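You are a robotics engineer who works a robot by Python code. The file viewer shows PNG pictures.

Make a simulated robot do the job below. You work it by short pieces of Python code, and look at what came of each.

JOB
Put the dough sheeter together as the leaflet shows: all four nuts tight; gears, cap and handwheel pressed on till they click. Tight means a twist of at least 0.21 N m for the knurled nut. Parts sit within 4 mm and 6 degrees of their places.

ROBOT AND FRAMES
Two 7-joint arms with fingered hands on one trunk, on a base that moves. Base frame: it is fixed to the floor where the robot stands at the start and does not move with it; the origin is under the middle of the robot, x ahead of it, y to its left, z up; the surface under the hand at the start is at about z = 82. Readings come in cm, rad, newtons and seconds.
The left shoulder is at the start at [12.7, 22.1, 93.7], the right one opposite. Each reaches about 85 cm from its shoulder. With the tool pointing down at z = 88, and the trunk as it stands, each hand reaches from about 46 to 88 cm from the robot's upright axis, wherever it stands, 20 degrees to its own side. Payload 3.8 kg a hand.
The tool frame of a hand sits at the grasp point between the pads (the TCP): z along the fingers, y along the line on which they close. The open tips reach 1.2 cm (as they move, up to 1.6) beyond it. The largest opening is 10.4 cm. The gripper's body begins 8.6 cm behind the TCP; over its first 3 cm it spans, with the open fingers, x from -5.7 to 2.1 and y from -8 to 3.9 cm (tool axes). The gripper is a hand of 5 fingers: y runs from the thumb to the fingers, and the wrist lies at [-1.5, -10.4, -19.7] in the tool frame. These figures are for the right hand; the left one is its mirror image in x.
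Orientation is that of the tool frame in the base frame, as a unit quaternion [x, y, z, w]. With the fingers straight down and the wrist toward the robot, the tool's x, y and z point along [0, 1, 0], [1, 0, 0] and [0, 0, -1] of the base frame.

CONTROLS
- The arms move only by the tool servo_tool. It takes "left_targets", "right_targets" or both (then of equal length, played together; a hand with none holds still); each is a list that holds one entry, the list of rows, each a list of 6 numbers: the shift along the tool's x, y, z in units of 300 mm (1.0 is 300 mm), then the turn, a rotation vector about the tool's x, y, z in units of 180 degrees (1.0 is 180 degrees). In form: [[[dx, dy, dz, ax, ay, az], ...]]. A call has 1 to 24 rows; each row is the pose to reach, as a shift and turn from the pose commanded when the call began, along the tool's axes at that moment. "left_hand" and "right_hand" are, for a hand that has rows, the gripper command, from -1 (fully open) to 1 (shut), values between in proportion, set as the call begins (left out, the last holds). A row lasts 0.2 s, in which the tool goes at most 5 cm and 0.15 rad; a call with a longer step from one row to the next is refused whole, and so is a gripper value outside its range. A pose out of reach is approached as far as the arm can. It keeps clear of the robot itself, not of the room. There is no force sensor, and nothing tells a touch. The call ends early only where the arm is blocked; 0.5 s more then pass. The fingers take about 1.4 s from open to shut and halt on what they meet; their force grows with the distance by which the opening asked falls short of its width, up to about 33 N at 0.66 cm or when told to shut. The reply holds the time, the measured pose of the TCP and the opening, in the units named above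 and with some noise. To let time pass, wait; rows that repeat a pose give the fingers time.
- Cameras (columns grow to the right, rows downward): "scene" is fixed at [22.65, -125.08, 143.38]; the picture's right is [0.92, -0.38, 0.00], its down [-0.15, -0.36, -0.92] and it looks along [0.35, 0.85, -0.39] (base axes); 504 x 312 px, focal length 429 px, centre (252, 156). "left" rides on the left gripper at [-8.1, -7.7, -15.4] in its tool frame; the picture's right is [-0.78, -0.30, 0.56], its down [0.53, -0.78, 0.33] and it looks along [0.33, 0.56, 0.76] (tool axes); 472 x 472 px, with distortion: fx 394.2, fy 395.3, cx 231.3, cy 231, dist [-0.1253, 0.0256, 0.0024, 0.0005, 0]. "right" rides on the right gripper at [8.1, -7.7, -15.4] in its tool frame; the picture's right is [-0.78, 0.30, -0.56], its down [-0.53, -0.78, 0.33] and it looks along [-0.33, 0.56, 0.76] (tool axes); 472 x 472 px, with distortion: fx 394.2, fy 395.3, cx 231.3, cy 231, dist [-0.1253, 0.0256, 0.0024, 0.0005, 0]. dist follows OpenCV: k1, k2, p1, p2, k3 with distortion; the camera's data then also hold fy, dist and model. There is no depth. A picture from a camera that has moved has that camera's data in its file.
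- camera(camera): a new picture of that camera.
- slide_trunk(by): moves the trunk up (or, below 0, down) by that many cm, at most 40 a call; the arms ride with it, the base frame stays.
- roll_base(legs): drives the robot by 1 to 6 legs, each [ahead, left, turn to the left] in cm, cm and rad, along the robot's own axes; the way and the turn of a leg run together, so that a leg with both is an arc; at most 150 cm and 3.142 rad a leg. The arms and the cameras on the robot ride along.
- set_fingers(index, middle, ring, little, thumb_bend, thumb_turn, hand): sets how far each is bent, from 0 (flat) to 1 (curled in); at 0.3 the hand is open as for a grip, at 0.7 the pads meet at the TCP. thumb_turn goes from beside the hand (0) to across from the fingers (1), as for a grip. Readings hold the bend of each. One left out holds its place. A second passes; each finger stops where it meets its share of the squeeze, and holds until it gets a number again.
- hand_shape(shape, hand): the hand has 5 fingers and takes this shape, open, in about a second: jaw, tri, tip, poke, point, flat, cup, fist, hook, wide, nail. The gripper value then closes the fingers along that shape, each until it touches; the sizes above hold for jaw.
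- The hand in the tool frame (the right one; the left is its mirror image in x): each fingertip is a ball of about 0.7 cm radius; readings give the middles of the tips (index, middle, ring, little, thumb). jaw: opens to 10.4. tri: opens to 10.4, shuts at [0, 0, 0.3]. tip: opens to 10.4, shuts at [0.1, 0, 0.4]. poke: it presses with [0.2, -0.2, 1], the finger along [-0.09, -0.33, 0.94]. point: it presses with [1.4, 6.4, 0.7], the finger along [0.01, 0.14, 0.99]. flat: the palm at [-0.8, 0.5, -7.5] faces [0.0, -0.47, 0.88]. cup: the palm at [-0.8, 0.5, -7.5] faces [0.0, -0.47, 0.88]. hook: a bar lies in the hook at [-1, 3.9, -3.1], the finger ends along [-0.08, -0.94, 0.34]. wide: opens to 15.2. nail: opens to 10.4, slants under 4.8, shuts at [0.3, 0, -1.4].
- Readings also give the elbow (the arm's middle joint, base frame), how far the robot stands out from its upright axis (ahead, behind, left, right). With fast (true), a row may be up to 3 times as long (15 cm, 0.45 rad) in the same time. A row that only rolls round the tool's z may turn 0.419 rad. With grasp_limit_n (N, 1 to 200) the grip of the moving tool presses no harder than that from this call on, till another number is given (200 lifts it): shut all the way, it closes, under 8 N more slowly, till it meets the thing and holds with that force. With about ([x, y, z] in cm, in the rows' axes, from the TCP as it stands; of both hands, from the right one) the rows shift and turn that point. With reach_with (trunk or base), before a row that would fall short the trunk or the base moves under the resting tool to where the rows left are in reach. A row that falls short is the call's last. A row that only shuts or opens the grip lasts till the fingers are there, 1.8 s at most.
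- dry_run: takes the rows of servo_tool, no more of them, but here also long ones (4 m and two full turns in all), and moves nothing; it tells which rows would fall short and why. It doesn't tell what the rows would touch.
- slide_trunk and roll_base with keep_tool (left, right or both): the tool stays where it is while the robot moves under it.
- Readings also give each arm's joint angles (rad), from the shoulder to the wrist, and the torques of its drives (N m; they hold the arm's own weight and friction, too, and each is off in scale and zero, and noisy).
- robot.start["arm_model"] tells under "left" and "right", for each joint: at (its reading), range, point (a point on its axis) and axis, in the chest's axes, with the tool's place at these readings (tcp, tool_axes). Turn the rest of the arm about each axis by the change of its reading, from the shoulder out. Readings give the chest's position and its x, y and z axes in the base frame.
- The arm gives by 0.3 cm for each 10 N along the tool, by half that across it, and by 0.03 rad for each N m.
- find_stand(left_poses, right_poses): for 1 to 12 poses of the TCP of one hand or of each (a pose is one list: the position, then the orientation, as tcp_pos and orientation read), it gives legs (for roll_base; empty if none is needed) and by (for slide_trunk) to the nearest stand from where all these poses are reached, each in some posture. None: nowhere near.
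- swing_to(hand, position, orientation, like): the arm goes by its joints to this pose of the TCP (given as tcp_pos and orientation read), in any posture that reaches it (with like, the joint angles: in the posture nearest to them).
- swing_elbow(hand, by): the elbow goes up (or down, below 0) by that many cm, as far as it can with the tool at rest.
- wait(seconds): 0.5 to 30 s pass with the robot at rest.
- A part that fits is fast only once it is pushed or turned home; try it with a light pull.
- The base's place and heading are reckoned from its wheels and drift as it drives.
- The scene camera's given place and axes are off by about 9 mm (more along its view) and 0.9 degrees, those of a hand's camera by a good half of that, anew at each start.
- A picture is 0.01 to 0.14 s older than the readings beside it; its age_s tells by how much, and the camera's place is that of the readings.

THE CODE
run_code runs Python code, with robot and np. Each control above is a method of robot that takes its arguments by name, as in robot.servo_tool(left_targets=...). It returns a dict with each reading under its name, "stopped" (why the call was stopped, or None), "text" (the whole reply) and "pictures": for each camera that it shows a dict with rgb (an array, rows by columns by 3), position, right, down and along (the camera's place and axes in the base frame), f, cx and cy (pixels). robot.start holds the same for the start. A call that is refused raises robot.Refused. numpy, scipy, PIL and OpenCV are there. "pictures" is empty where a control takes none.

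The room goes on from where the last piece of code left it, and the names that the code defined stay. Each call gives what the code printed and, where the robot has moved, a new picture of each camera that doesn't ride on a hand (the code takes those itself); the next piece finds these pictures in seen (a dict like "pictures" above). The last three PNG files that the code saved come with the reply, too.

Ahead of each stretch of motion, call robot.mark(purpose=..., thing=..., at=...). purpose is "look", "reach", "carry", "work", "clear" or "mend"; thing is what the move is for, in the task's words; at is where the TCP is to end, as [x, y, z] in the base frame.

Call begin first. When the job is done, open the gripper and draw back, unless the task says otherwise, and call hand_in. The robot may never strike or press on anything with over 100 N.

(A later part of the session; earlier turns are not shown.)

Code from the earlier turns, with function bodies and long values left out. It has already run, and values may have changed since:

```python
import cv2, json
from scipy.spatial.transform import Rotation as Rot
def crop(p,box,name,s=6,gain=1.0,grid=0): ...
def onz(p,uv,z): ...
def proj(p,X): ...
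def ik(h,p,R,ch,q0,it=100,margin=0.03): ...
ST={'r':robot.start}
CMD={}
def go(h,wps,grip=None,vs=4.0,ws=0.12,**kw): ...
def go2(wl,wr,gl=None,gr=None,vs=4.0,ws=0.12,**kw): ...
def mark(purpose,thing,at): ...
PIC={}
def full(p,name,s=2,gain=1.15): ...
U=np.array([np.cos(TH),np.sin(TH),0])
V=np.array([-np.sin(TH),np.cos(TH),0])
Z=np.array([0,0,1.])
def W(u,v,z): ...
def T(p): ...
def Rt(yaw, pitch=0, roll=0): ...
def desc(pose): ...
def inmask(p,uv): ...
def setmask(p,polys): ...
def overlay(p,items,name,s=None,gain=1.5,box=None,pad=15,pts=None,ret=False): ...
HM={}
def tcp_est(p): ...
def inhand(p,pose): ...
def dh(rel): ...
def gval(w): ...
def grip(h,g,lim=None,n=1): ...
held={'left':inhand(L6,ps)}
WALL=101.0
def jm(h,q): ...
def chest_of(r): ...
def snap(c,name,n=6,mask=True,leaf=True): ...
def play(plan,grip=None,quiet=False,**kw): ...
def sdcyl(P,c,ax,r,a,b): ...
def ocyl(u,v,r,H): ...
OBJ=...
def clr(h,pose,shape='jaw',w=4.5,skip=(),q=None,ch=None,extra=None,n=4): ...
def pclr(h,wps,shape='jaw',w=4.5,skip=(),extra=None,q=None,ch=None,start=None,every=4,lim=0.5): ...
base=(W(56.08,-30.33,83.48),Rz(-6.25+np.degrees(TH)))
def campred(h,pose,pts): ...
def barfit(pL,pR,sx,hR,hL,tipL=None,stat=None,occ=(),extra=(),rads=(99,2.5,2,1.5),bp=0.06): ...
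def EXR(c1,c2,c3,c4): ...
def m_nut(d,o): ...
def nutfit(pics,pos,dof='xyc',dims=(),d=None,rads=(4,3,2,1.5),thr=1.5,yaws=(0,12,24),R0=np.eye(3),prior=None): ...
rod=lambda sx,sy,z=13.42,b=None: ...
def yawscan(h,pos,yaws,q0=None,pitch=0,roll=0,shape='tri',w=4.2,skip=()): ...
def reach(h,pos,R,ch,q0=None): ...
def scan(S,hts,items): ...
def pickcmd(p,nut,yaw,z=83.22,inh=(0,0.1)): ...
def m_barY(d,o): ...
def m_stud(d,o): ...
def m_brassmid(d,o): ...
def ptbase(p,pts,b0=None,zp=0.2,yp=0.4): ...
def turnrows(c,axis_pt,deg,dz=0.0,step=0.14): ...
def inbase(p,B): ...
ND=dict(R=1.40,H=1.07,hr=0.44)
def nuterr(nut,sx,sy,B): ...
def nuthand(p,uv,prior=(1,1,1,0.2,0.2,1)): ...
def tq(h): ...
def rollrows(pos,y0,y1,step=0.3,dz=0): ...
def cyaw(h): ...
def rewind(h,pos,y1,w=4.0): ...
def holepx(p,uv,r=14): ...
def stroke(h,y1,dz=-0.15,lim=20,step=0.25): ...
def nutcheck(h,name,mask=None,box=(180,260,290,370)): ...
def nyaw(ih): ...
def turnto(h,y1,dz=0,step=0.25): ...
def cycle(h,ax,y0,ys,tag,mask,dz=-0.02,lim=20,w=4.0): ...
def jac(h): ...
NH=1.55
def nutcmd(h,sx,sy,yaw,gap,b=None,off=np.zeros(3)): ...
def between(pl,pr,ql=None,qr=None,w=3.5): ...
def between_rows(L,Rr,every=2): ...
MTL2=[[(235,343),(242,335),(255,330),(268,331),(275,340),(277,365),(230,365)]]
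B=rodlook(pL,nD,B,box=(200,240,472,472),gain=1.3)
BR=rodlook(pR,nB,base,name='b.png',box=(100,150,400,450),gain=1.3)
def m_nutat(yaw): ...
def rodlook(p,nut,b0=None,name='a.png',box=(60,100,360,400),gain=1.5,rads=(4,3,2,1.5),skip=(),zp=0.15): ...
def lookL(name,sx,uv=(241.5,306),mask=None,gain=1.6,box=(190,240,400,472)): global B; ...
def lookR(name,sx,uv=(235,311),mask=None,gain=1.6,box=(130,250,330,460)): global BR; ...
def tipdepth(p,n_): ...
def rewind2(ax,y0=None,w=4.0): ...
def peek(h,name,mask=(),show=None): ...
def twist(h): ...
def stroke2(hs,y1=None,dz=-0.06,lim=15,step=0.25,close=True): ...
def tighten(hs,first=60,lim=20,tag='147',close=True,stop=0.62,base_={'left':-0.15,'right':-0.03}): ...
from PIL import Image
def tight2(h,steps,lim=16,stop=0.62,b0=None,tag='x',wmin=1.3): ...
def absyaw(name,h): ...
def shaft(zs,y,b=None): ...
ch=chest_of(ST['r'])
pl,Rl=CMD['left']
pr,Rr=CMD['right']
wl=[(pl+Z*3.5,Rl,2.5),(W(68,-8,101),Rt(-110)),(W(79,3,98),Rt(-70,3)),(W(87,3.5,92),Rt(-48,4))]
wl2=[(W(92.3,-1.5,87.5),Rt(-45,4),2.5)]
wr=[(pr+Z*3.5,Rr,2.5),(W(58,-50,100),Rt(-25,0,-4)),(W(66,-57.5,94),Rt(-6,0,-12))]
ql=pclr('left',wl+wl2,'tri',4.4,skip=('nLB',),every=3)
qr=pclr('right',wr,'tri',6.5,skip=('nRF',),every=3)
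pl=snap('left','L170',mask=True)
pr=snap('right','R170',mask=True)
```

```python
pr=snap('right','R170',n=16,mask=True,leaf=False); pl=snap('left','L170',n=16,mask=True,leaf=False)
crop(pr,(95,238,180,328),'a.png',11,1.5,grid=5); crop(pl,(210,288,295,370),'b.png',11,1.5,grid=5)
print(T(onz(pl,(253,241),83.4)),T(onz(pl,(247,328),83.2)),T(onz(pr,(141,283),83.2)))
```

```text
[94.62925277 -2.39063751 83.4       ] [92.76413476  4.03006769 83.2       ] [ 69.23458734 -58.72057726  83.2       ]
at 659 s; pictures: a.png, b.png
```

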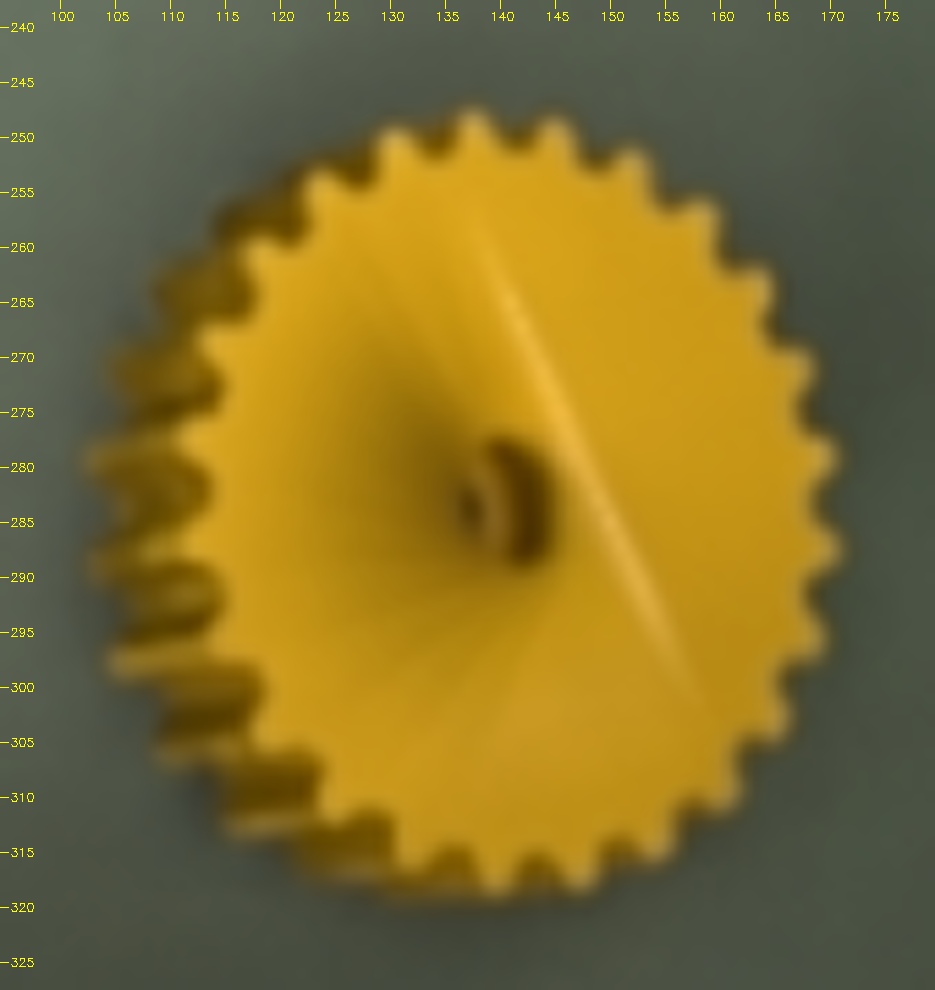

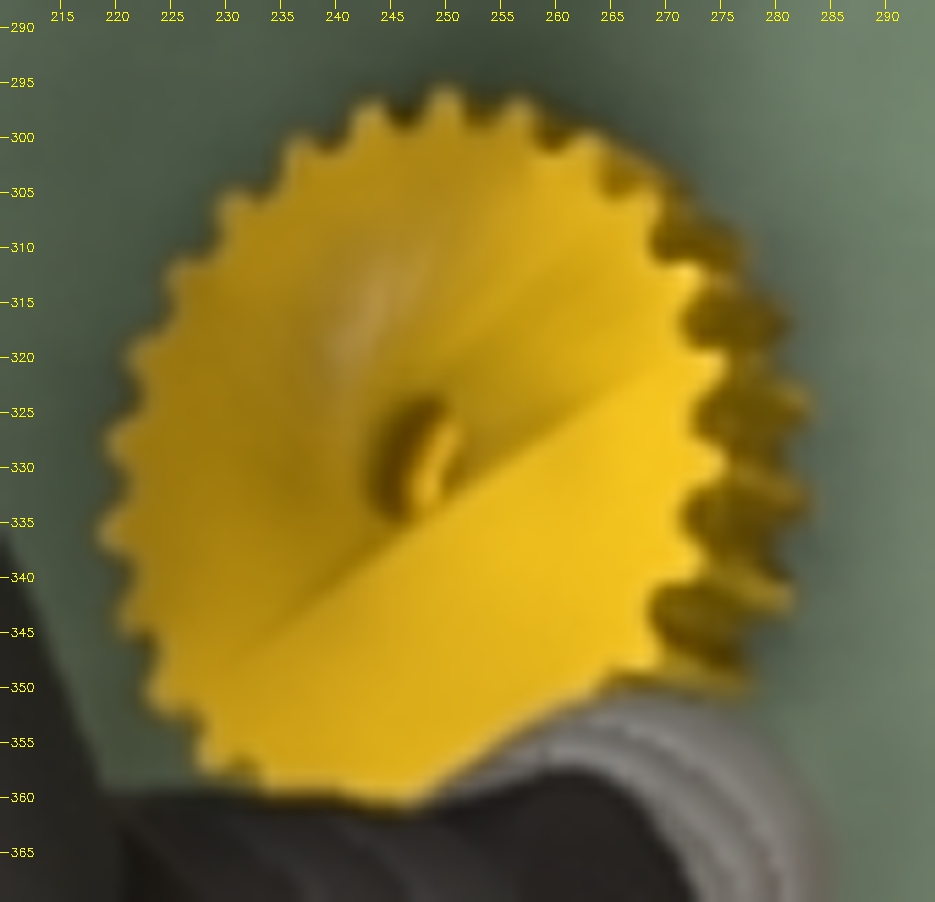

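```python
keys=list(PIC.keys()); out=[]
for i,k in enumerate(keys):
    p=PIC[k]
    if p.get('cam')=='scene': continue
    for zs in (4.0,8.85):
        c=shaft(zs,-12.6); d=c-np.array(p['position'])
        if d@np.array(p['along'])<5 or np.linalg.norm(d)>36: continue
        uv=np.array(proj(p,c)).ravel()
        if 15<uv[0]<457 and 15<uv[1]<457 and not inmask(dict(p,),uv[None])[0] and (d/np.linalg.norm(d))@np.array(p['along'])>0.75:
            out.append((k,zs,uv.round(0).tolist(),round(np.linalg.norm(d)),(base[1].T@(-d)).round(0).tolist(),p['rd']['t']))
for o in out: print(o)
```

```text
.0, [82.0, 318.0], 25, [0.0, -7.0, 24.0], 451.7)
('R110', 8.85, [108.0, 303.0], 20, [0.0, -7.0, 19.0], 451.7)
('R112', 4.0, [84.0, 316.0], 25, [1.0, -7.0, 24.0], 460.2)
('R112', 8.85, [111.0, 301.0], 20, [1.0, -7.0, 19.0], 460.2)
('R114', 4.0, [85.0, 315.0], 24, [1.0, -7.0, 23.0], 468.8)
('R114', 8.85, [112.0, 300.0], 20, [1.0, -7.0, 19.0], 468.8)
('R115', 4.0, [89.0, 374.0], 24, [-6.0, -3.0, 24.0], 472.4)
('R115', 8.85, [117.0, 370.0], 20, [-6.0, -3.0, 19.0], 472.4)
('R116_0', 4.0, [150.0, 410.0], 26, [-6.0, 8.0, 23.0], 473.8)
('R116_0', 8.85, [189.0, 413.0], 21, [-6.0, 8.0, 19.0], 473.8)
('R117', 4.0, [85.0, 315.0], 25, [1.0, -7.0, 24.0], 480.0)
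('R117', 8.85, [111.0, 300.0], 20, [1.0, -7.0, 19.0], 480.0)
('R118', 4.0, [128.0, 405.0], 25, [-7.0, 5.0, 23.0], 484.1)
('R118', 8.85, [164.0, 408.0], 21, [-7.0, 5.0, 19.0], 484.1)
('R120', 4.0, [84.0, 317.0], 24, [1.0, -7.0, 23.0], 490.3)
('R120', 8.85, [110.0, 301.0], 20, [1.0, -7.0, 19.0], 490.3)
('R121', 4.0, [95.0, 380.0], 24, [-7.0, -1.0, 23.0], 493.7)
('R121', 8.85, [124.0, 378.0], 20, [-7.0, -1.0, 18.0], 493.7)
('R122_0', 4.0, [153.0, 408.0], 25, [-6.0, 8.0, 23.0], 494.8)
('R122_0', 8.85, [193.0, 410.0], 21, [-6.0, 8.0, 18.0], 494.8)
('R123o', 4.0, [84.0, 316.0], 25, [1.0, -7.0, 23.0], 500.2)
('R123o', 8.85, [110.0, 300.0], 20, [1.0, -7.0, 19.0], 500.2)
('R123_0', 4.0, [123.0, 406.0], 25, [-7.0, 4.0, 23.0], 503.4)
('R123_0', 8.85, [158.0, 409.0], 20, [-7.0, 4.0, 19.0], 503.4)
('R124', 4.0, [145.0, 408.0], 25, [-7.0, 7.0, 23.0], 504.4)
('R124', 8.85, [183.0, 410.0], 21, [-7.0, 7.0, 19.0], 504.4)
('R125', 4.0, [196.0, 383.0], 27, [-0.0, 13.0, 23.0], 505.6)
('R125', 8.85, [239.0, 379.0], 23, [-0.0, 13.0, 19.0], 505.6)
('R127o', 4.0, [86.0, 316.0], 25, [1.0, -7.0, 23.0], 510.5)
('R127o', 8.85, [113.0, 301.0], 20, [1.0, -7.0, 19.0], 510.5)
('R127_0', 4.0, [97.0, 382.0], 24, [-7.0, -1.0, 23.0], 513.4)
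('R127_0', 8.85, [127.0, 380.0], 20, [-7.0, -1.0, 19.0], 513.4)
('R128', 4.0, [111.0, 399.0], 25, [-7.0, 2.0, 24.0], 514.5)
('R128', 8.85, [144.0, 401.0], 20, [-7.0, 2.0, 19.0], 514.5)
('R129_0', 4.0, [174.0, 403.0], 26, [-4.0, 11.0, 23.0], 515.7)
('R129_0', 8.85, [215.0, 404.0], 22, [-4.0, 11.0, 19.0], 515.7)
('R130', 4.0, [188.0, 389.0], 27, [-2.0, 13.0, 24.0], 516.8)
('R130', 8.85, [231.0, 387.0], 23, [-2.0, 13.0, 19.0], 516.8)
('R131_0', 4.0, [198.0, 378.0], 27, [1.0, 13.0, 23.0], 517.7)
('R131_0', 8.85, [241.0, 375.0], 23, [1.0, 13.0, 19.0], 517.7)
('R131_1', 4.0, [205.0, 372.0], 27, [4.0, 13.0, 24.0], 518.7)
('R132', 4.0, [201.0, 362.0], 28, [4.0, 13.0, 24.0], 520.0)
('R132', 8.85, [243.0, 356.0], 23, [4.0, 13.0, 19.0], 520.0)
('R137', 4.0, [113.0, 404.0], 28, [-6.0, -7.0, 27.0], 533.7)
('R137', 8.85, [142.0, 407.0], 23, [-6.0, -7.0, 22.0], 533.7)
('R138', 4.0, [122.0, 403.0], 27, [-6.0, -7.0, 25.0], 534.9)
('R138', 8.85, [153.0, 405.0], 22, [-6.0, -7.0, 21.0], 534.9)
('R139', 4.0, [122.0, 405.0], 27, [-6.0, -7.0, 25.0], 536.3)
('R139', 8.85, [154.0, 408.0], 22, [-6.0, -7.0, 20.0], 536.3)
('R140', 4.0, [127.0, 404.0], 26, [-6.0, -7.0, 25.0], 537.4)
('R140', 8.85, [160.0, 407.0], 22, [-6.0, -7.0, 20.0], 537.4)
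('R141', 4.0, [129.0, 406.0], 26, [-6.0, -7.0, 24.0], 538.5)
('R141', 8.85, [163.0, 409.0], 21, [-6.0, -7.0, 19.0], 538.5)
('R142', 4.0, [178.0, 285.0], 28, [-3.0, 14.0, 24.0], 543.2)
('R142', 8.85, [215.0, 266.0], 23, [-3.0, 14.0, 19.0], 543.2)
('R143_0o', 4.0, [122.0, 404.0], 25, [-5.0, -7.0, 24.0], 547.5)
('R143_0o', 8.85, [156.0, 407.0], 21, [-5.0, -7.0, 19.0], 547.5)
('R143_0c', 4.0, [176.0, 281.0], 27, [-3.0, 13.0, 24.0], 552.4)
('R143_0c', 8.85, [213.0, 262.0], 23, [-3.0, 13.0, 19.0], 552.4)
('R143_1o', 4.0, [123.0, 409.0], 25, [-5.0, -7.0, 24.0], 556.8)
('R143_1o', 8.85, [158.0, 412.0], 20, [-5.0, -7.0, 19.0], 556.8)
('R143_1c', 4.0, [175.0, 284.0], 27, [-3.0, 13.0, 24.0], 561.4)
('R143_1c', 8.85, [213.0, 265.0], 23, [-3.0, 13.0, 19.0], 561.4)
('R143_2o', 4.0, [124.0, 403.0], 25, [-5.0, -7.0, 23.0], 565.6)
('R143_2o', 8.85, [159.0, 404.0], 20, [-5.0, -7.0, 19.0], 565.6)
('R143_2c', 4.0, [177.0, 283.0], 27, [-3.0, 13.0, 23.0], 570.1)
('R143_2c', 8.85, [215.0, 264.0], 23, [-3.0, 13.0, 19.0], 570.1)
('R144_0o', 4.0, [122.0, 403.0], 25, [-5.0, -7.0, 24.0], 574.5)
('R144_0o', 8.85, [156.0, 406.0], 20, [-5.0, -7.0, 19.0], 574.5)
('R144_0c', 4.0, [175.0, 281.0], 27, [-3.0, 13.0, 23.0], 579.1)
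('R144_0c', 8.85, [212.0, 262.0], 23, [-3.0, 13.0, 19.0], 579.1)
('R144_1o', 4.0, [125.0, 404.0], 25, [-5.0, -7.0, 23.0], 583.9)
('R144_1o', 8.85, [160.0, 407.0], 20, [-5.0, -7.0, 19.0], 583.9)
('R144_1c', 4.0, [177.0, 280.0], 27, [-3.0, 13.0, 23.0], 589.0)
('R144_1c', 8.85, [215.0, 261.0], 23, [-3.0, 13.0, 19.0], 589.0)
('R144_2o', 4.0, [124.0, 404.0], 25, [-5.0, -7.0, 24.0], 593.9)
('R144_2o', 8.85, [158.0, 407.0], 21, [-5.0, -7.0, 19.0], 593.9)
('R144_2c', 4.0, [178.0, 282.0], 27, [-3.0, 13.0, 24.0], 598.7)
('R144_2c', 8.85, [215.0, 263.0], 23, [-3.0, 13.0, 19.0], 598.7)
('R145o', 4.0, [122.0, 403.0], 25, [-5.0, -7.0, 23.0], 602.8)
('R145o', 8.85, [156.0, 405.0], 20, [-5.0, -7.0, 19.0], 602.8)
('R145c', 4.0, [174.0, 281.0], 27, [-3.0, 13.0, 23.0], 607.7)
('R145c', 8.85, [212.0, 261.0], 23, [-3.0, 13.0, 19.0], 607.7)
('R146o', 4.0, [123.0, 406.0], 25, [-5.0, -7.0, 23.0], 611.5)
('R146o', 8.85, [157.0, 408.0], 20, [-5.0, -7.0, 19.0], 611.5)
('L147_0', 4.0, [414.0, 46.0], 34, [-8.0, 23.0, 24.0], 614.7)
('R147_0', 4.0, [193.0, 383.0], 27, [-13.0, 0.0, 23.0], 614.7)
('R147_0', 8.85, [236.0, 380.0], 23, [-13.0, 0.0, 19.0], 614.7)
('L148o', 4.0, [418.0, 46.0], 34, [-8.0, 23.0, 24.0], 617.6)
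('R148o', 4.0, [204.0, 357.0], 27, [-13.0, 5.0, 24.0], 617.6)
('R148o', 8.85, [247.0, 350.0], 23, [-13.0, 5.0, 19.0], 617.6)
('L160', 4.0, [418.0, 46.0], 34, [-8.0, 23.0, 24.0], 617.6)
('R160', 4.0, [204.0, 357.0], 27, [-13.0, 5.0, 24.0], 617.6)
('R160', 8.85, [247.0, 350.0], 23, [-13.0, 5.0, 19.0], 617.6)
('R161s', 4.0, [126.0, 403.0], 25, [-5.0, -7.0, 23.0], 619.2)
('R161s', 8.85, [161.0, 406.0], 20, [-5.0, -7.0, 19.0], 619.2)
('R161_0', 4.0, [198.0, 375.0], 27, [-13.0, 2.0, 23.0], 622.6)
('R161_0', 8.85, [241.0, 371.0], 23, [-13.0, 2.0, 19.0], 622.6)
('R161_1', 8.85, [251.0, 341.0], 23, [-12.0, 7.0, 19.0], 623.7)
('R161_2', 4.0, [205.0, 328.0], 28, [-11.0, 10.0, 24.0], 624.5)
('R161_2', 8.85, [246.0, 316.0], 24, [-11.0, 10.0, 19.0], 624.5)
('R161_3', 4.0, [200.0, 313.0], 28, [-9.0, 12.0, 23.0], 625.4)
('R161_3', 8.85, [242.0, 299.0], 24, [-9.0, 12.0, 19.0], 625.4)
('R161_4', 4.0, [194.0, 297.0], 27, [-6.0, 13.0, 23.0], 626.2)
('R161_4', 8.85, [233.0, 280.0], 23, [-6.0, 13.0, 19.0], 626.2)
('R161_5', 4.0, [185.0, 291.0], 27, [-5.0, 13.0, 23.0], 626.7)
('R161_5', 8.85, [224.0, 273.0], 23, [-5.0, 13.0, 19.0], 626.7)
('R161_6', 4.0, [178.0, 282.0], 27, [-3.0, 13.0, 23.0], 627.3)
('R161_6', 8.85, [216.0, 262.0], 23, [-3.0, 13.0, 19.0], 627.3)
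('R161e', 4.0, [178.0, 282.0], 27, [-3.0, 14.0, 23.0], 628.8)
('R161e', 8.85, [216.0, 262.0], 23, [-3.0, 14.0, 19.0], 628.8)
('R162_0', 8.85, [253.0, 323.0], 24, [-12.0, 9.0, 19.0], 632.7)
('R162_1', 4.0, [208.0, 324.0], 28, [-10.0, 11.0, 23.0], 633.4)
('R162_1', 8.85, [250.0, 312.0], 24, [-10.0, 11.0, 19.0], 633.4)
('R162_2', 4.0, [206.0, 314.0], 28, [-10.0, 11.0, 23.0], 634.1)
('R162_2', 8.85, [247.0, 300.0], 24, [-10.0, 11.0, 18.0], 634.1)
('R162_3', 4.0, [202.0, 306.0], 28, [-8.0, 12.0, 24.0], 634.8)
('R162_3', 8.85, [243.0, 291.0], 24, [-8.0, 12.0, 19.0], 634.8)
('R162_4', 4.0, [195.0, 301.0], 28, [-7.0, 13.0, 24.0], 635.5)
('R162_4', 8.85, [235.0, 285.0], 24, [-7.0, 13.0, 19.0], 635.5)
('R162_5', 4.0, [194.0, 304.0], 27, [-5.0, 13.0, 23.0], 636.2)
('R162_5', 8.85, [234.0, 288.0], 23, [-5.0, 13.0, 19.0], 636.2)
('R162_6', 4.0, [185.0, 294.0], 27, [-3.0, 14.0, 24.0], 636.9)
('R162_6', 8.85, [224.0, 277.0], 23, [-3.0, 14.0, 19.0], 636.9)
('R162e', 4.0, [181.0, 285.0], 27, [-4.0, 13.0, 24.0], 638.5)
('R162e', 8.85, [219.0, 267.0], 23, [-4.0, 13.0, 19.0], 638.5)
('L163_0', 4.0, [345.0, 56.0], 36, [-7.0, 26.0, 24.0], 641.5)
('L163_1', 8.85, [214.0, 66.0], 35, [-5.0, 29.0, 19.0], 642.7)
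at 659 s; pictures: none, as the robot has not moved
```

```python
def stubcrop(k,zs,r=24,s=9,g=0.7):
    p=PIC[k]; uv=np.array(proj(p,shaft(zs,-12.4))).ravel(); a=np.asarray(p['rgb'],np.float32)
    M=np.array([[1/s,0,uv[0]-r],[0,1/s,uv[1]-r]]); a=cv2.warpAffine(a,M,(2*r*s,2*r*s),flags=cv2.INTER_CUBIC|cv2.WARP_INVERSE_MAP)
    a=np.clip(255*(np.clip(a,0,255)/255)**g,0,255).astype(np.uint8); cv2.putText(a,k+' %.0f'%zs,(5,18),0,0.6,(255,255,0),1); return a
ks=['R110','R115','R139','R144_0o']
Image.fromarray(np.vstack([np.hstack([stubcrop(k,zs) for k in ks]) for zs in (8.85,4.0)])).save('a.png')
print([ (o[0],o[1],o[3],o[4]) for o in out if o[5]<440 and o[4][1]<-4])
```

```text
[('R75', 4.0, 29, [1.0, -16.0, 24.0]), ('R75', 8.85, 25, [1.0, -16.0, 19.0]), ('R76', 4.0, 29, [1.0, -16.0, 24.0]), ('R76', 8.85, 25, [1.0, -16.0, 19.0]), ('R77', 4.0, 29, [1.0, -16.0, 24.0]), ('R77', 8.85, 25, [1.0, -16.0, 19.0]), ('R78', 4.0, 29, [1.0, -16.0, 24.0]), ('R78', 8.85, 25, [1.0, -16.0, 19.0]), ('R79', 4.0, 29, [1.0, -16.0, 24.0]), ('R79', 8.85, 25, [1.0, -16.0, 19.0]), ('R80', 4.0, 29, [1.0, -16.0, 24.0]), ('R80', 8.85, 25, [1.0, -16.0, 19.0]), ('R81', 4.0, 29, [1.0, -16.0, 24.0]), ('R81', 8.85, 25, [1.0, -16.0, 19.0]), ('R82', 4.0, 29, [1.0, -16.0, 24.0]), ('R82', 8.85, 25, [1.0, -16.0, 19.0]), ('R83', 4.0, 29, [1.0, -16.0, 24.0]), ('R83', 8.85, 25, [1.0, -16.0, 19.0]), ('R84', 4.0, 29, [1.0, -16.0, 24.0]), ('R84', 8.85, 25, [1.0, -16.0, 19.0]), ('R85', 4.0, 33, [-3.0, -18.0, 27.0]), ('R85', 8.85, 29, [-3.0, -18.0, 22.0]), ('R86', 4.0, 33, [-3.0, -19.0, 28.0]), ('R86', 8.85, 29, [-3.0, -19.0, 23.0]), ('R87', 4.0, 33, [-3.0, -19.0, 27.0]), ('R87', 8.85, 29, [-3.0, -19.0, 23.0]), ('R88', 4.0, 33, [-3.0, -19.0, 28.0]), ('R88', 8.85, 29, [-3.0, -19.0, 23.0]), ('R89', 4.0, 33, [-3.0, -19.0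, 27.0]), ('R89', 8.85, 29, [-3.0, -19.0, 23.0]), ('R90', 4.0, 33, [-3.0, -19.0, 28.0]), ('R90', 8.85, 29, [-3.0, -19.0, 23.0]), ('R91', 4.0, 33, [-3.0, -19.0, 28.0]), ('R91', 8.85, 29, [-3.0, -19.0, 23.0]), ('R92', 4.0, 33, [-2.0, -18.0, 27.0]), ('R92', 8.85, 29, [-2.0, -18.0, 23.0]), ('R93', 4.0, 33, [-2.0, -19.0, 27.0]), ('R93', 8.85, 29, [-2.0, -19.0, 23.0]), ('R94', 4.0, 20, [1.0, -15.0, 13.0]), ('R95', 4.0, 18, [1.0, -15.0, 10.0]), ('R96', 4.0, 19, [1.0, -15.0, 12.0]), ('R97', 4.0, 27, [0.0, -7.0, 27.0]), ('R97', 8.85, 23, [0.0, -7.0, 22.0]), ('R98', 4.0, 26, [-0.0, -7.0, 26.0]), ('R98', 8.85, 22, [-0.0, -7.0, 21.0]), ('R99', 4.0, 26, [-0.0, -7.0, 25.0]), ('R99', 8.85, 21, [-0.0, -7.0, 20.0]), ('R100', 4.0, 26, [1.0, -6.0, 26.0]), ('R100', 8.85, 22, [1.0, -6.0, 21.0]), ('R106', 4.0, 25, [-1.0, -7.0, 24.0]), ('R106', 8.85, 20, [-1.0, -7.0, 19.0])]
at 659 s; pictures: a.png
```

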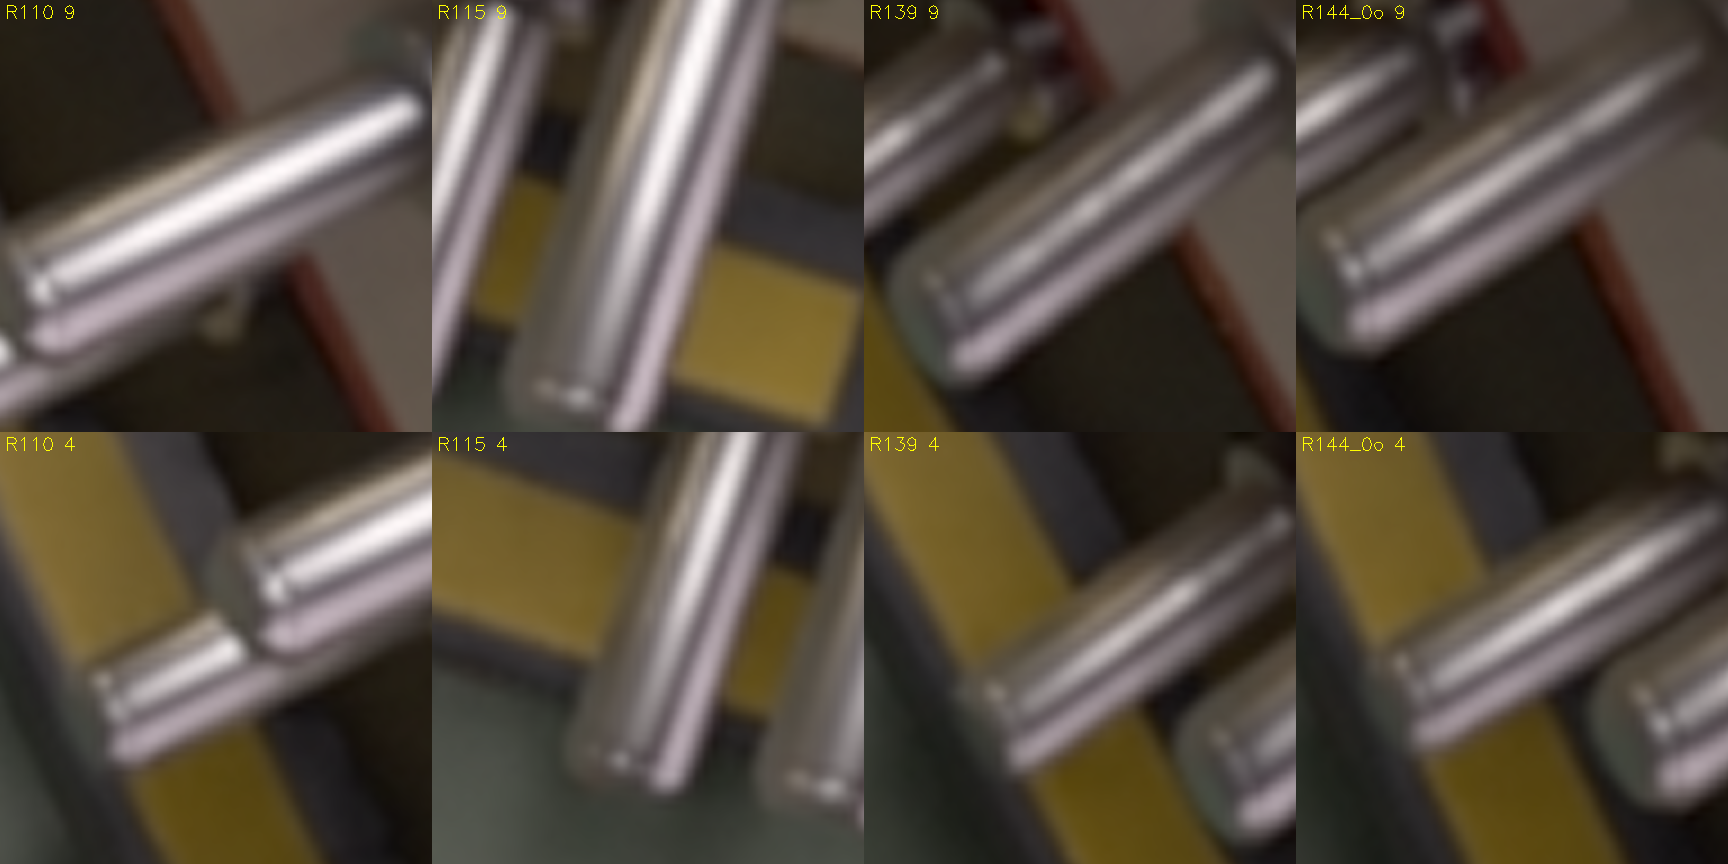

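```python
pl=PIC['L170']
print([T(onz(pl,uv,82.07)).round(2) for uv in [(301,10),(268,90),(235,180),(190,302),(150,410),(131,465)]])
print('leaf foot',[T(onz(pl,uv,82.3)).round(2) for uv in [(322,210),(470,222),(357,88)]])
mk=np.array([(150,150),(240,215),(247,235),(256,245),(256,256),(248,265),(235,265),(228,280),(150,300)])
setmask(pl,[HM['left'],mk])
nC,dC=nutfit([pl],onz(pl,(252,240),83.52),dof='xyc')
overlay(pl,[(m_nut,ND,nC)],'a.png',gain=2.5,box=(220,205,290,280),s=12)
for k,uv in (('L15',(222,27)),('L17',None),('R9',(32,269))):
    p=PIC[k]
    if uv: print(k,T(onz(p,uv,83.52)).round(2))
```

```text
[array([ 99.49, -29.64,  82.07]), array([100.  , -18.67,  82.07]), array([100.02,  -8.38,  82.07]), array([100.13,   3.44,  82.07]), array([100.28,  12.9 ,  82.07]), array([100.22,  17.52,  82.07])]
leaf foot [array([90.18, -5.89, 82.3 ]), array([80.04, -5.87, 82.3 ]), array([ 90.11, -17.21,  82.3 ])]
nut uvz [94.86 -2.29 83.52] yaw 4.47 zaxis [0. 0. 1.] {'R': 1.4, 'H': 1.07, 'hr': 0.44} score 39.6
L15 [94.84 -2.13 83.52]
R9 [94.74 -2.05 83.52]
at 659 s; pictures: a.png
```

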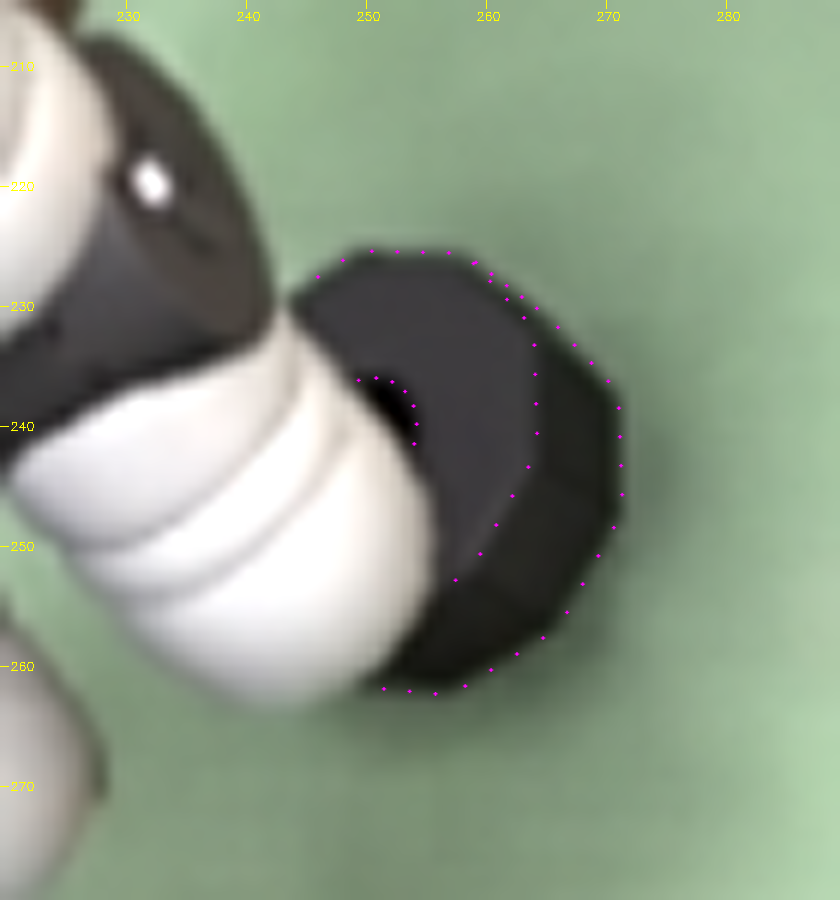

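```python
print('WALL',WALL)
OBJ['gearB']=ocyl(92.8,4.0,2.55,1.15); OBJ['nutC']=ocyl(94.85,-2.27,1.4,1.5)
ql=np.array(ST['r']['left_joint angles']); res=[]
for yaw in (-70,-65,-60,-55,-50,-45):
    for pt in (2,5,8):
        for rl in (6,10,14,18):
            R=Rt(yaw,pt,rl); c,q,e=clr('left',(W(94.85,-2.27,83.3),R),'tri',4.4,('nutC','table'),ql,None,None,6)
            d={k:v for v,k,_ in c}
            if e<2e-3: res.append((min(d.get('wall',9),d.get('leaflet',9)),yaw,pt,rl,round(jm('left',q),2),d.get('wall'),d.get('leaflet'),d.get('gearB')))
for r in sorted(res,reverse=True)[:25]: print(r)
```

```text
WALL 101.0
(2.1, -55, 8, 18, 0.75, 2.1, 2.2, 0.6)
(2.1, -60, 8, 18, 0.66, 2.1, 3.5, 0.5)
(2.1, -65, 8, 18, 0.53, 2.1, 4.9, 0.4)
(2.1, -70, 8, 18, 0.31, 2.1, 6.2, 0.4)
(2.0, -60, 5, 18, 0.62, 2.0, 3.0, 0.5)
(2.0, -65, 5, 18, 0.5, 2.0, 4.4, 0.4)
(2.0, -70, 5, 18, 0.24, 2.0, 5.7, 0.4)
(1.9, -55, 8, 14, 0.62, 1.9, 2.8, 0.6)
(1.9, -65, 2, 18, 0.44, 1.9, 3.8, 0.4)
(1.8, -60, 8, 14, 0.49, 1.8, 4.1, 0.5)
(1.8, -60, 2, 18, 0.57, 1.8, 2.5, 0.4)
(1.7, -55, 5, 18, 0.71, 2.0, 1.7, 0.6)
(1.7, -55, 5, 14, 0.57, 1.7, 2.3, 0.6)
(1.7, -60, 5, 14, 0.42, 1.7, 3.6, 0.5)
(1.6, -50, 8, 10, 0.58, 1.6, 2.2, 0.7)
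(1.6, -60, 2, 14, 0.32, 1.6, 3.0, 0.4)
(1.5, -50, 8, 14, 0.72, 1.9, 1.5, 0.7)
(1.5, -55, 8, 10, 0.43, 1.5, 3.5, 0.6)
(1.5, -55, 2, 14, 0.49, 1.5, 1.8, 0.5)
(1.3, -50, 5, 10, 0.51, 1.3, 1.8, 0.7)
(1.3, -55, 5, 10, 0.33, 1.3, 3.0, 0.6)
(1.3, -55, 2, 18, 0.65, 1.8, 1.3, 0.5)
(1.2, -45, 8, 6, 0.55, 1.2, 1.8, 0.9)
(1.1, -45, 8, 10, 0.68, 1.6, 1.1, 0.9)
(1.1, -50, 8, 6, 0.37, 1.1, 3.0, 0.7)
at 659 s; pictures: none, as the robot has not moved
```

```python
RC=Rt(-60,3,15)
q=np.array([2.02,1.07,-1.8,2.2,1.33,-0.96,0.64])
print(T(rod(-1,1)))
yawscan('left',rod(-1,1,14.8),[20,0,-20,-40,-60,-80,-100,-120],q0=q,pitch=3,roll=15,w=2.3,skip=('rods','barF'))
w1=[(W(94.85,-2.27,83.3)-RC[:,2]*3.6+V*0.3,RC,3.0)]
pclr('left',w1,'tri',4.2,every=2)
go('left',w1,grip=gval(4.1),ws=0.1)
pl=snap('left','L171',mask=False,leaf=False); setmask(pl,[HM['left']]); full(pl,'b.png',2,1.3)
```

```text
[ 54.33087756 -20.58163754  96.9       ]
20 e 0.000 jm 0.00 [ 2.07  0.43 -1.78  2.05  1.43 -2.01  2.14] [(1.9, 'nLB', 'tip'), (2.9, 'barB', 'tip'), (2.9, 'stack', 'tip')]
0 e 0.000 jm 0.14 [ 2.11  0.53 -1.78  2.21  1.27 -1.86  1.87] [(1.8, 'nLB', 'tip'), (2.9, 'barB', 'tip'), (2.9, 'stack', 'tip')]
-20 e 0.000 jm 0.16 [ 2.13  0.68 -1.8   2.35  1.14 -1.67  1.58] [(1.9, 'nLB', 'tip'), (2.8, 'wood', 'tip'), (2.9, 'stack', 'tip')]
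-40 e 0.000 jm 0.07 [ 2.14  0.86 -1.81  2.45  1.05 -1.42  1.24] [(1.8, 'nLB', 'tip'), (2.8, 'wood', 'tip'), (2.9, 'stack', 'tip')]
-60 e 0.000 jm 0.04 [ 2.13  1.03 -1.83  2.47  1.08 -1.14  0.83] [(2.0, 'nLB', 'tip'), (2.9, 'stack', 'tip'), (3.0, 'wood', 'tip')]
-80 e 0.000 jm 0.08 [ 2.12  1.15 -1.84  2.43  1.3  -0.9   0.3 ] [(2.5, 'nLB', 'tip'), (2.9, 'stack', 'tip'), (3.2, 'wood', 'tip')]
-100 e 0.000 jm 0.19 [ 2.1   1.19 -1.84  2.32  1.69 -0.8  -0.34] [(2.9, 'stack', 'tip'), (3.1, 'nLB', 'tip'), (3.3, 'wood', 'tip')]
-120 e 0.000 jm 0.34 [ 2.02  1.15 -1.78  2.18  2.06 -0.89 -0.93] [(2.9, 'stack', 'tip'), (3.0, 'nLB', 'tip'), (3.5, 'wood', 'tip')]
[88.4  2.3 91. ] [(6.8, 'wall', 'palm'), (7.0, 'gearB', 'tip'), (7.4, 'leaflet', 'palm')] e 0.000 jm 0.80
[91.2  0.  88.9] [(4.4, 'nutC', 'tip'), (4.5, 'gearB', 'tip'), (4.7, 'wall', 'palm')] e 0.000 jm 0.80
[94.  -2.3 86.8] [(2.4, 'nutC', 'tip'), (2.6, 'gearB', 'tip'), (2.6, 'wall', 'curled')] e 0.000 jm 0.67
q [ 1.63  0.76 -1.69  0.71  2.09 -0.75 -1.04]
left uvz [94.1  -2.22 86.74] d [ 0.15  0.06 -0.03] drot [-0.  -0.1 -0.1] yaw -60.1 z [ 0.25  0.08 -0.96] w 4.01 q [ 1.61  0.76 -1.64  0.7   2.06 -0.77 -1.05] elb [ 53.  12. 111.] t 660.5
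at 661 s; pictures: scene, b.png
```

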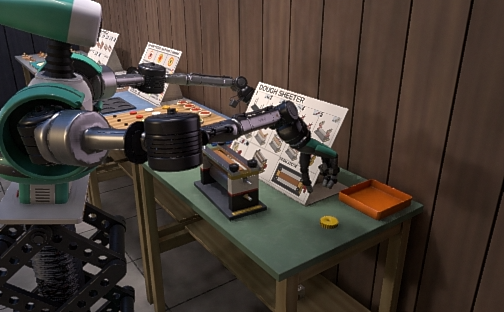

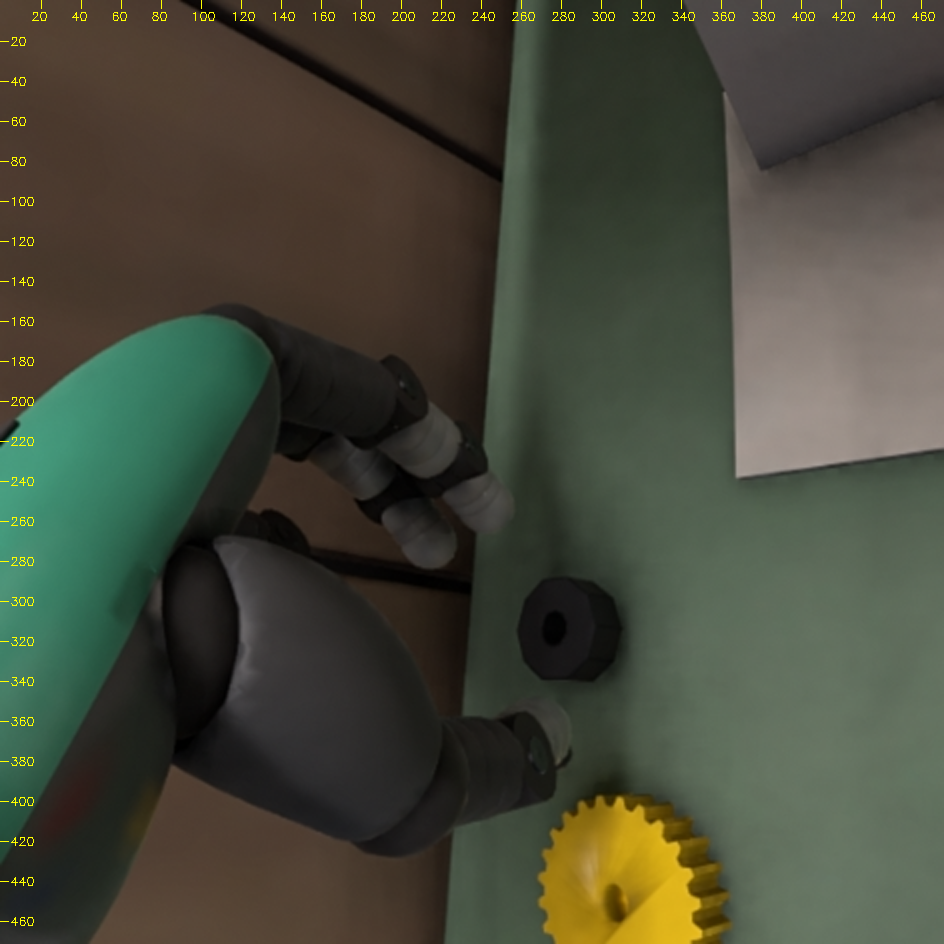

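```python
pl=PIC['L171']; setmask(pl,[])
nC,dC=nutfit([pl],onz(pl,(276,313),83.52),dof='xyc')
nC2,_=nutfit([pl],nC[0],dof='xyzc')
nC3,_=nutfit([pl,PIC['L170']],nC[0],dof='xyzc')
overlay(pl,[(m_nut,ND,nC)],'a.png',gain=3,box=(245,275,325,355),s=10)
t,R=tcp_est(pl); off=CMD['left'][0]-t; print(T(t).round(2),T(off).round(2),np.degrees(Rot.from_matrix(R@CMD['left'][1].T).as_rotvec()).round(2))
print([T(onz(pl,uv,82.07)).round(2) for uv in [(256,20),(245,170),(236,290),(223,440)]])
ft=np.array([[-0.89,1.7,0.42],[0.86,1.75,0.42],[0,-1.85,0.32]]); fo=np.array(ST['r']['left_fingertips'])[[0,1,4]]
print((ft@RC.T).round(2),(fo@RC.T).round(2))
```

```text
nut uvz [94.8  -2.19 83.52] yaw 2.45 zaxis [0. 0. 1.] {'R': 1.4, 'H': 1.07, 'hr': 0.44} score 66.3
nut uvz [94.84 -2.2  83.47] yaw 2.47 zaxis [0. 0. 1.] {'R': 1.4, 'H': 1.07, 'hr': 0.44} score 66.8
nut uvz [94.8  -2.2  83.53] yaw 2.09 zaxis [0. 0. 1.] {'R': 1.4, 'H': 1.07, 'hr': 0.44} score 78.5
[94.08 -2.2  86.75] [-0.13 -0.08  0.02] [ 0.   -0.1  -0.05]
[array([ 99.71, -25.76,  82.07]), array([ 99.8 , -12.24,  82.07]), array([99.85, -3.81, 82.07]), array([100.05,   5.44,  82.07])]
[[ 0.63 -1.78 -0.55]
 [ 1.88 -0.65 -0.09]
 [-1.18  1.4  -0.41]] [[ 1.32 -2.53 -0.49]
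 [ 2.63 -1.36  0.01]
 [-1.85  2.09 -0.44]]
at 661 s; pictures: a.png
```

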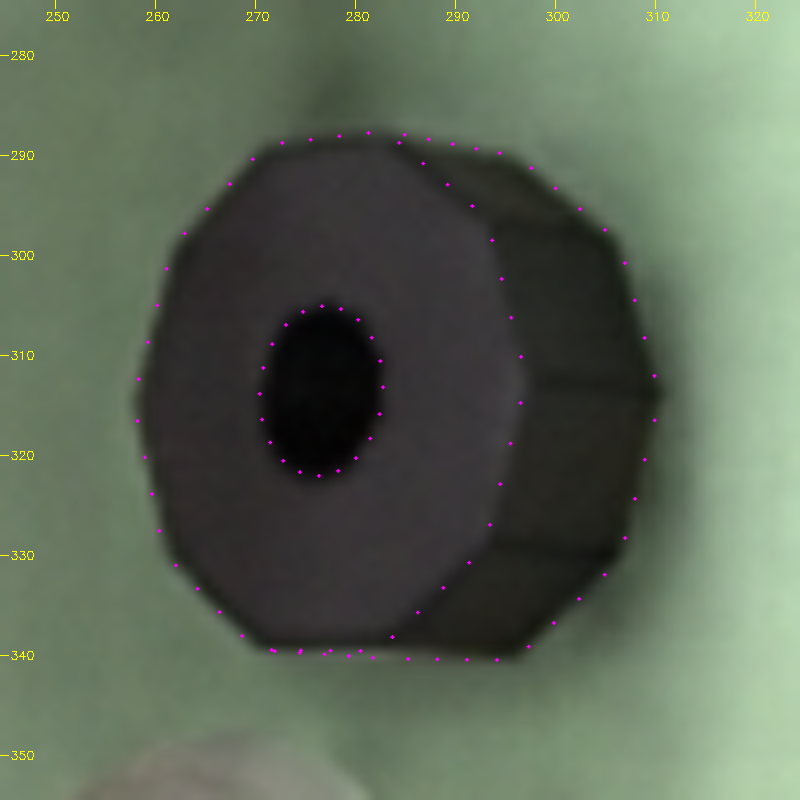

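```python
t=nC[0]-RC@np.array([0,0.08,0.37]); t[2]=83.36
go('left',[(t+off+Z*1.2-RC[:,2]*0.0,RC,2.0),(t+off,RC,0.8)])
p=snap('left','L172',n=3,mask=False,leaf=False); setmask(p,MTL2)
n_,_=nutfit([p],nC[0],dof='xyc'); print(dh(inhand(p,n_)),T(tcp_est(p)[0]).round(2), (tcp_est(p)[1].T@(n_[0]-Z*0.5-tcp_est(p)[0])).round(2))
overlay(p,[(m_nut,ND,n_)],'a.png',gain=3,box=(170,230,320,390),s=6)
```

```text
left uvz [94.54 -2.13 83.51] d [-0.    0.1   0.13] drot [-0.  -0.1 -0.1] yaw -60.1 z [ 0.25  0.08 -0.96] w 4.01 q [ 1.52  0.65 -1.59  0.5   2.13 -0.77 -1.2 ] elb [ 54.  10. 109.] t 661.8
nut uvz [94.8  -2.28 83.52] yaw 2.62 zaxis [0. 0. 1.] {'R': 1.4, 'H': 1.07, 'hr': 0.44} score 45.3
pos [ 0.06  0.15 -0.02] x [0.852 0.458 0.254] z [ 0.259  0.053 -0.964] [94.69 -2.18 83.48] [-0.07  0.12  0.46]
at 662 s; pictures: scene, a.png
```

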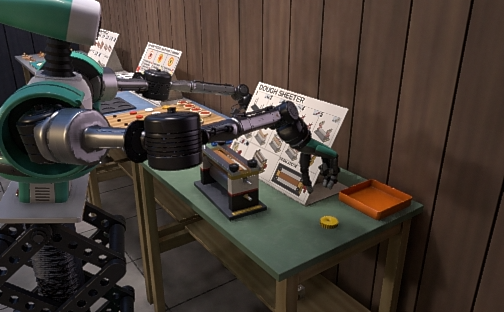

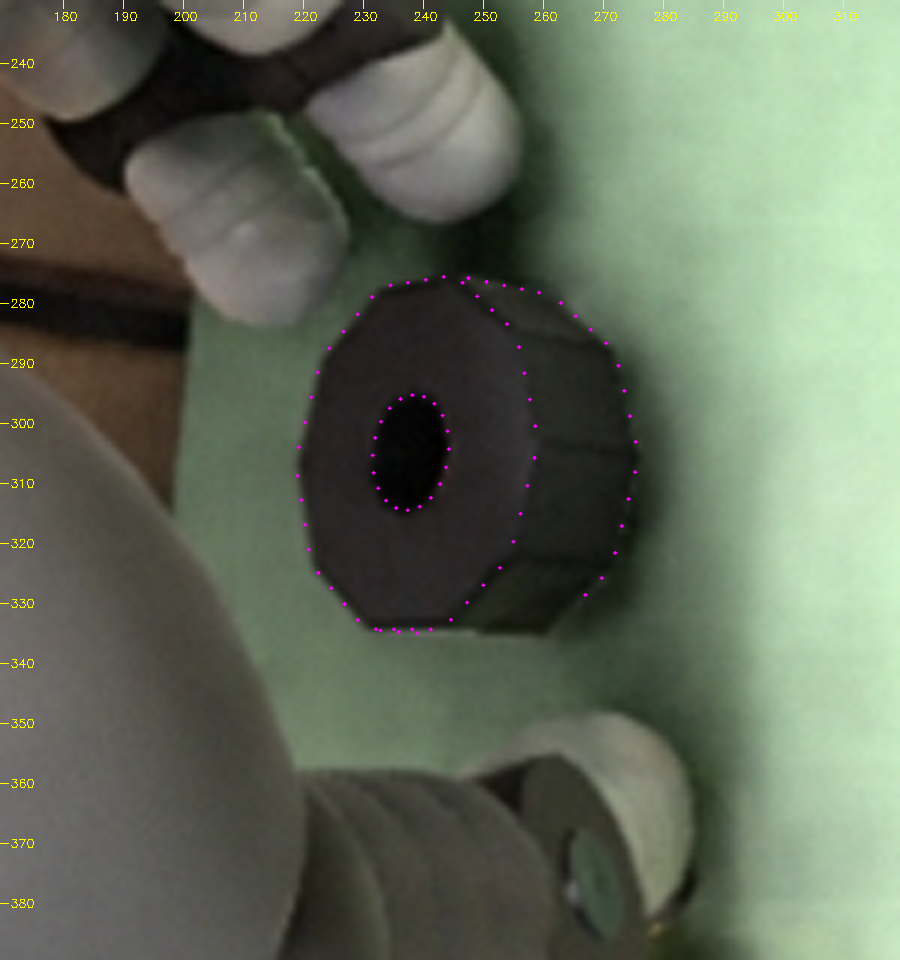

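```python
play({'left':[(CMD['left'][0]-Z*0.12,RC)]},quiet=True)
grip('left',1,lim=10)
mark('carry','last knurled nut',rod(-1,1,15))
p0=CMD['left'][0]
go('left',[(p0+Z*1.6-U*0.3,RC,0.8),(p0+Z*4.5-U*2+V*1.0,RC,2.0)])
p=snap('left','L173',n=4,mask=False,leaf=False); setmask(p,MTL2)
t,R=tcp_est(p); n0=(t+R@np.array([0.06,0.1,-0.1]),nC[1])
nn,_=nutfit([p],n0[0],dof='xyzabc',prior=(1,1,1,0.2,0.2,1)); ih=inhand(p,nn); print(dh(ih))
overlay(p,[(m_nut,ND,nn)],'a.png',gain=3,box=(170,230,320,390),s=6)
```

```text
left uvz [94.55 -2.17 83.49] d [0.   0.07 0.23] drot [-0.  -0.1 -0.1] yaw -60.1 z [ 0.25  0.08 -0.96] w 1.83 q [ 1.52  0.65 -1.58  0.49  2.14 -0.77 -1.2 ] elb [ 54.  10. 109.] t 663.3
[[-0.89, 1.45, 0.46], [0.93, 1.59, 0.42], [2.49, -0.76, -5.58], [3.62, -0.93, -6.15], [0.06, -2.23, 0.23]] [0.64, 0.63, 0.95, 0.96, 0.61, 1.0]
left uvz [92.55 -1.28 87.85] d [ 0.01 -0.04  0.09] drot [ 0.1 -0.1 -0.1] yaw -60.1 z [ 0.25  0.09 -0.96] w 1.74 q [ 1.62  0.86 -1.65  0.85  2.   -0.75 -0.97] elb [ 53.  15. 112.] t 664.8
nut uvz [92.73 -0.87 87.92] yaw -1.22 zaxis [-0.028 -0.016  0.999] {'R': 1.4, 'H': 1.07, 'hr': 0.44} score 45.6
pos [ 0.18 -0.09 -0.06] x [0.826 0.519 0.222] z [ 0.229  0.052 -0.972]
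at 665 s; pictures: scene, a.png
```

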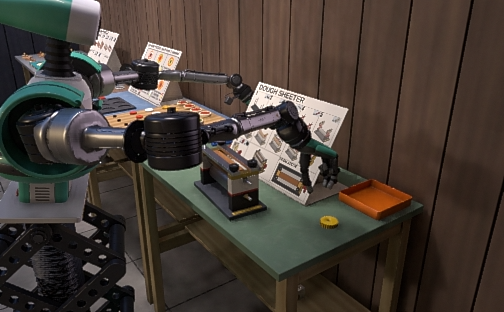

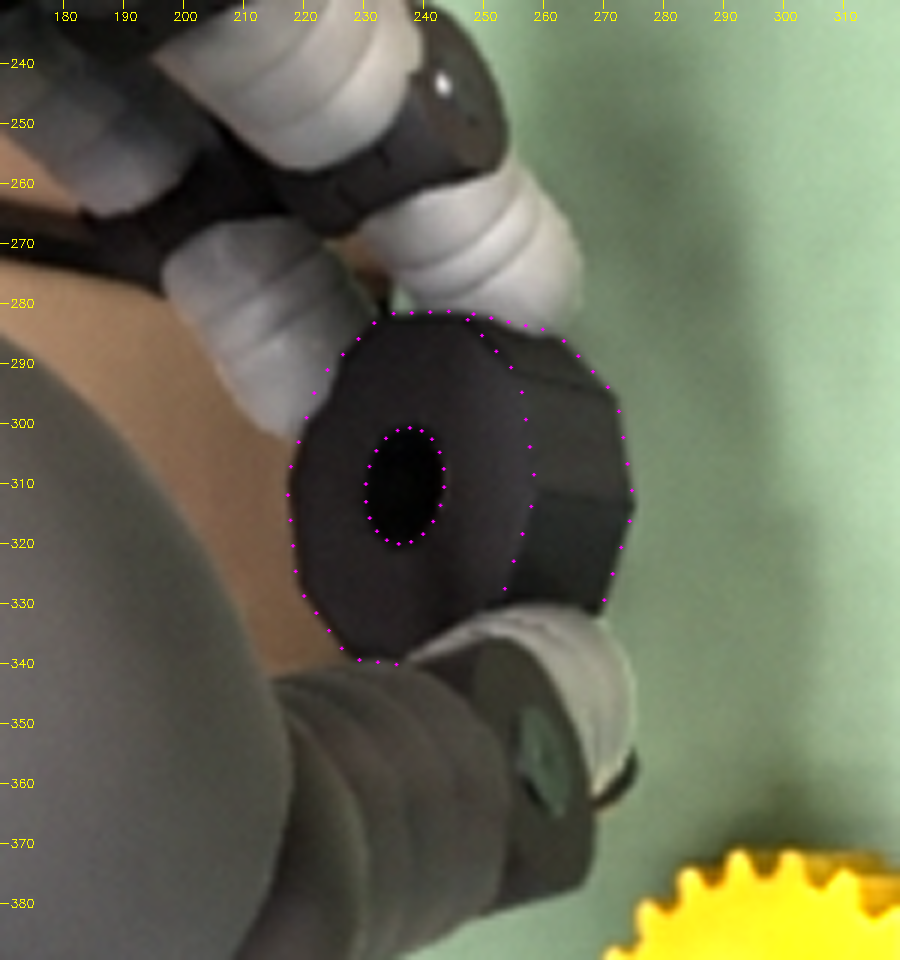

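```python
held['left']=ih; OBJ.pop('nutC',None)
def levelR(ih,yaw):
    R0=Rt(yaw); a=R0@ih[1][:,2]; ax=np.cross(a,Z); return Rot.from_rotvec(ax/np.linalg.norm(ax)*np.arccos(a@Z)).as_matrix()@R0
RI=levelR(ih,-115); top=rod(-1,1,13.42+1.3+NH,B); pI=top-RI@ih[0]
wl=[(W(86,4,93),Rt(-65,3,14)),(W(76,3,99),Rt(-82,3,14)),(W(63,-10,101.5),Rt(-105,3,14)),(pI+Z*1.2,RI,3.0),(pI,RI,1.2)]
pclr('left',wl,'tri',2.0,every=3)
```

```text
[91.2 -0.2 88.8] [(4.5, 'gearB', 'tip'), (5.3, 'wall', 'curled'), (5.5, 'table', 'tip')] e 0.000 jm 0.87
[87.3  3.  92. ] [(5.4, 'leaflet', 'palm'), (8.2, 'gearB', 'tip'), (8.7, 'table', 'tip')] e 0.000 jm 0.89
[82.7  3.7 95. ] [(5.0, 'leaflet', 'finger'), (9.5, 'wheel', 'tip'), (11.1, 'blue1', 'tip')] e 0.000 jm 0.88
[77.7  3.2 98. ] [(5.5, 'leaflet', 'finger'), (12.3, 'wheel', 'tip'), (13.3, 'wedge', 'finger')] e 0.000 jm 0.85
[73.4  0.4 99.5] [(6.2, 'leaflet', 'tip'), (12.6, 'wedge', 'finger'), (14.0, 'wheel', 'tip')] e 0.000 jm 0.80
[ 69.5  -3.5 100.2] [(8.5, 'leaflet', 'tip'), (11.9, 'wedge', 'tip'), (15.6, 'nLB', 'finger')] e 0.000 jm 0.67
[ 65.6  -7.4 101. ] [(11.2, 'nLB', 'finger'), (12.0, 'barB', 'finger'), (12.1, 'rods', 'finger')] e 0.000 jm 0.56
[ 61.2 -12.1 101.4] [(6.6, 'nLB', 'tip'), (7.5, 'rods', 'tip'), (7.7, 'barB', 'tip')] e 0.000 jm 0.45
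[ 55.9 -18.5 101. ] [(3.0, 'rods', 'tip'), (4.0, 'nLB', 'tip'), (4.5, 'barF', 'tip')] e 0.000 jm 0.35
[ 54.1 -20.6  99.6] [(1.8, 'rods', 'tip'), (3.1, 'barF', 'tip'), (3.9, 'nLB', 'tip')] e 0.000 jm 0.33
q [ 1.86  1.16 -1.58  2.19  1.96 -0.96 -0.77]
at 665 s; pictures: none, as the robot has not moved
```

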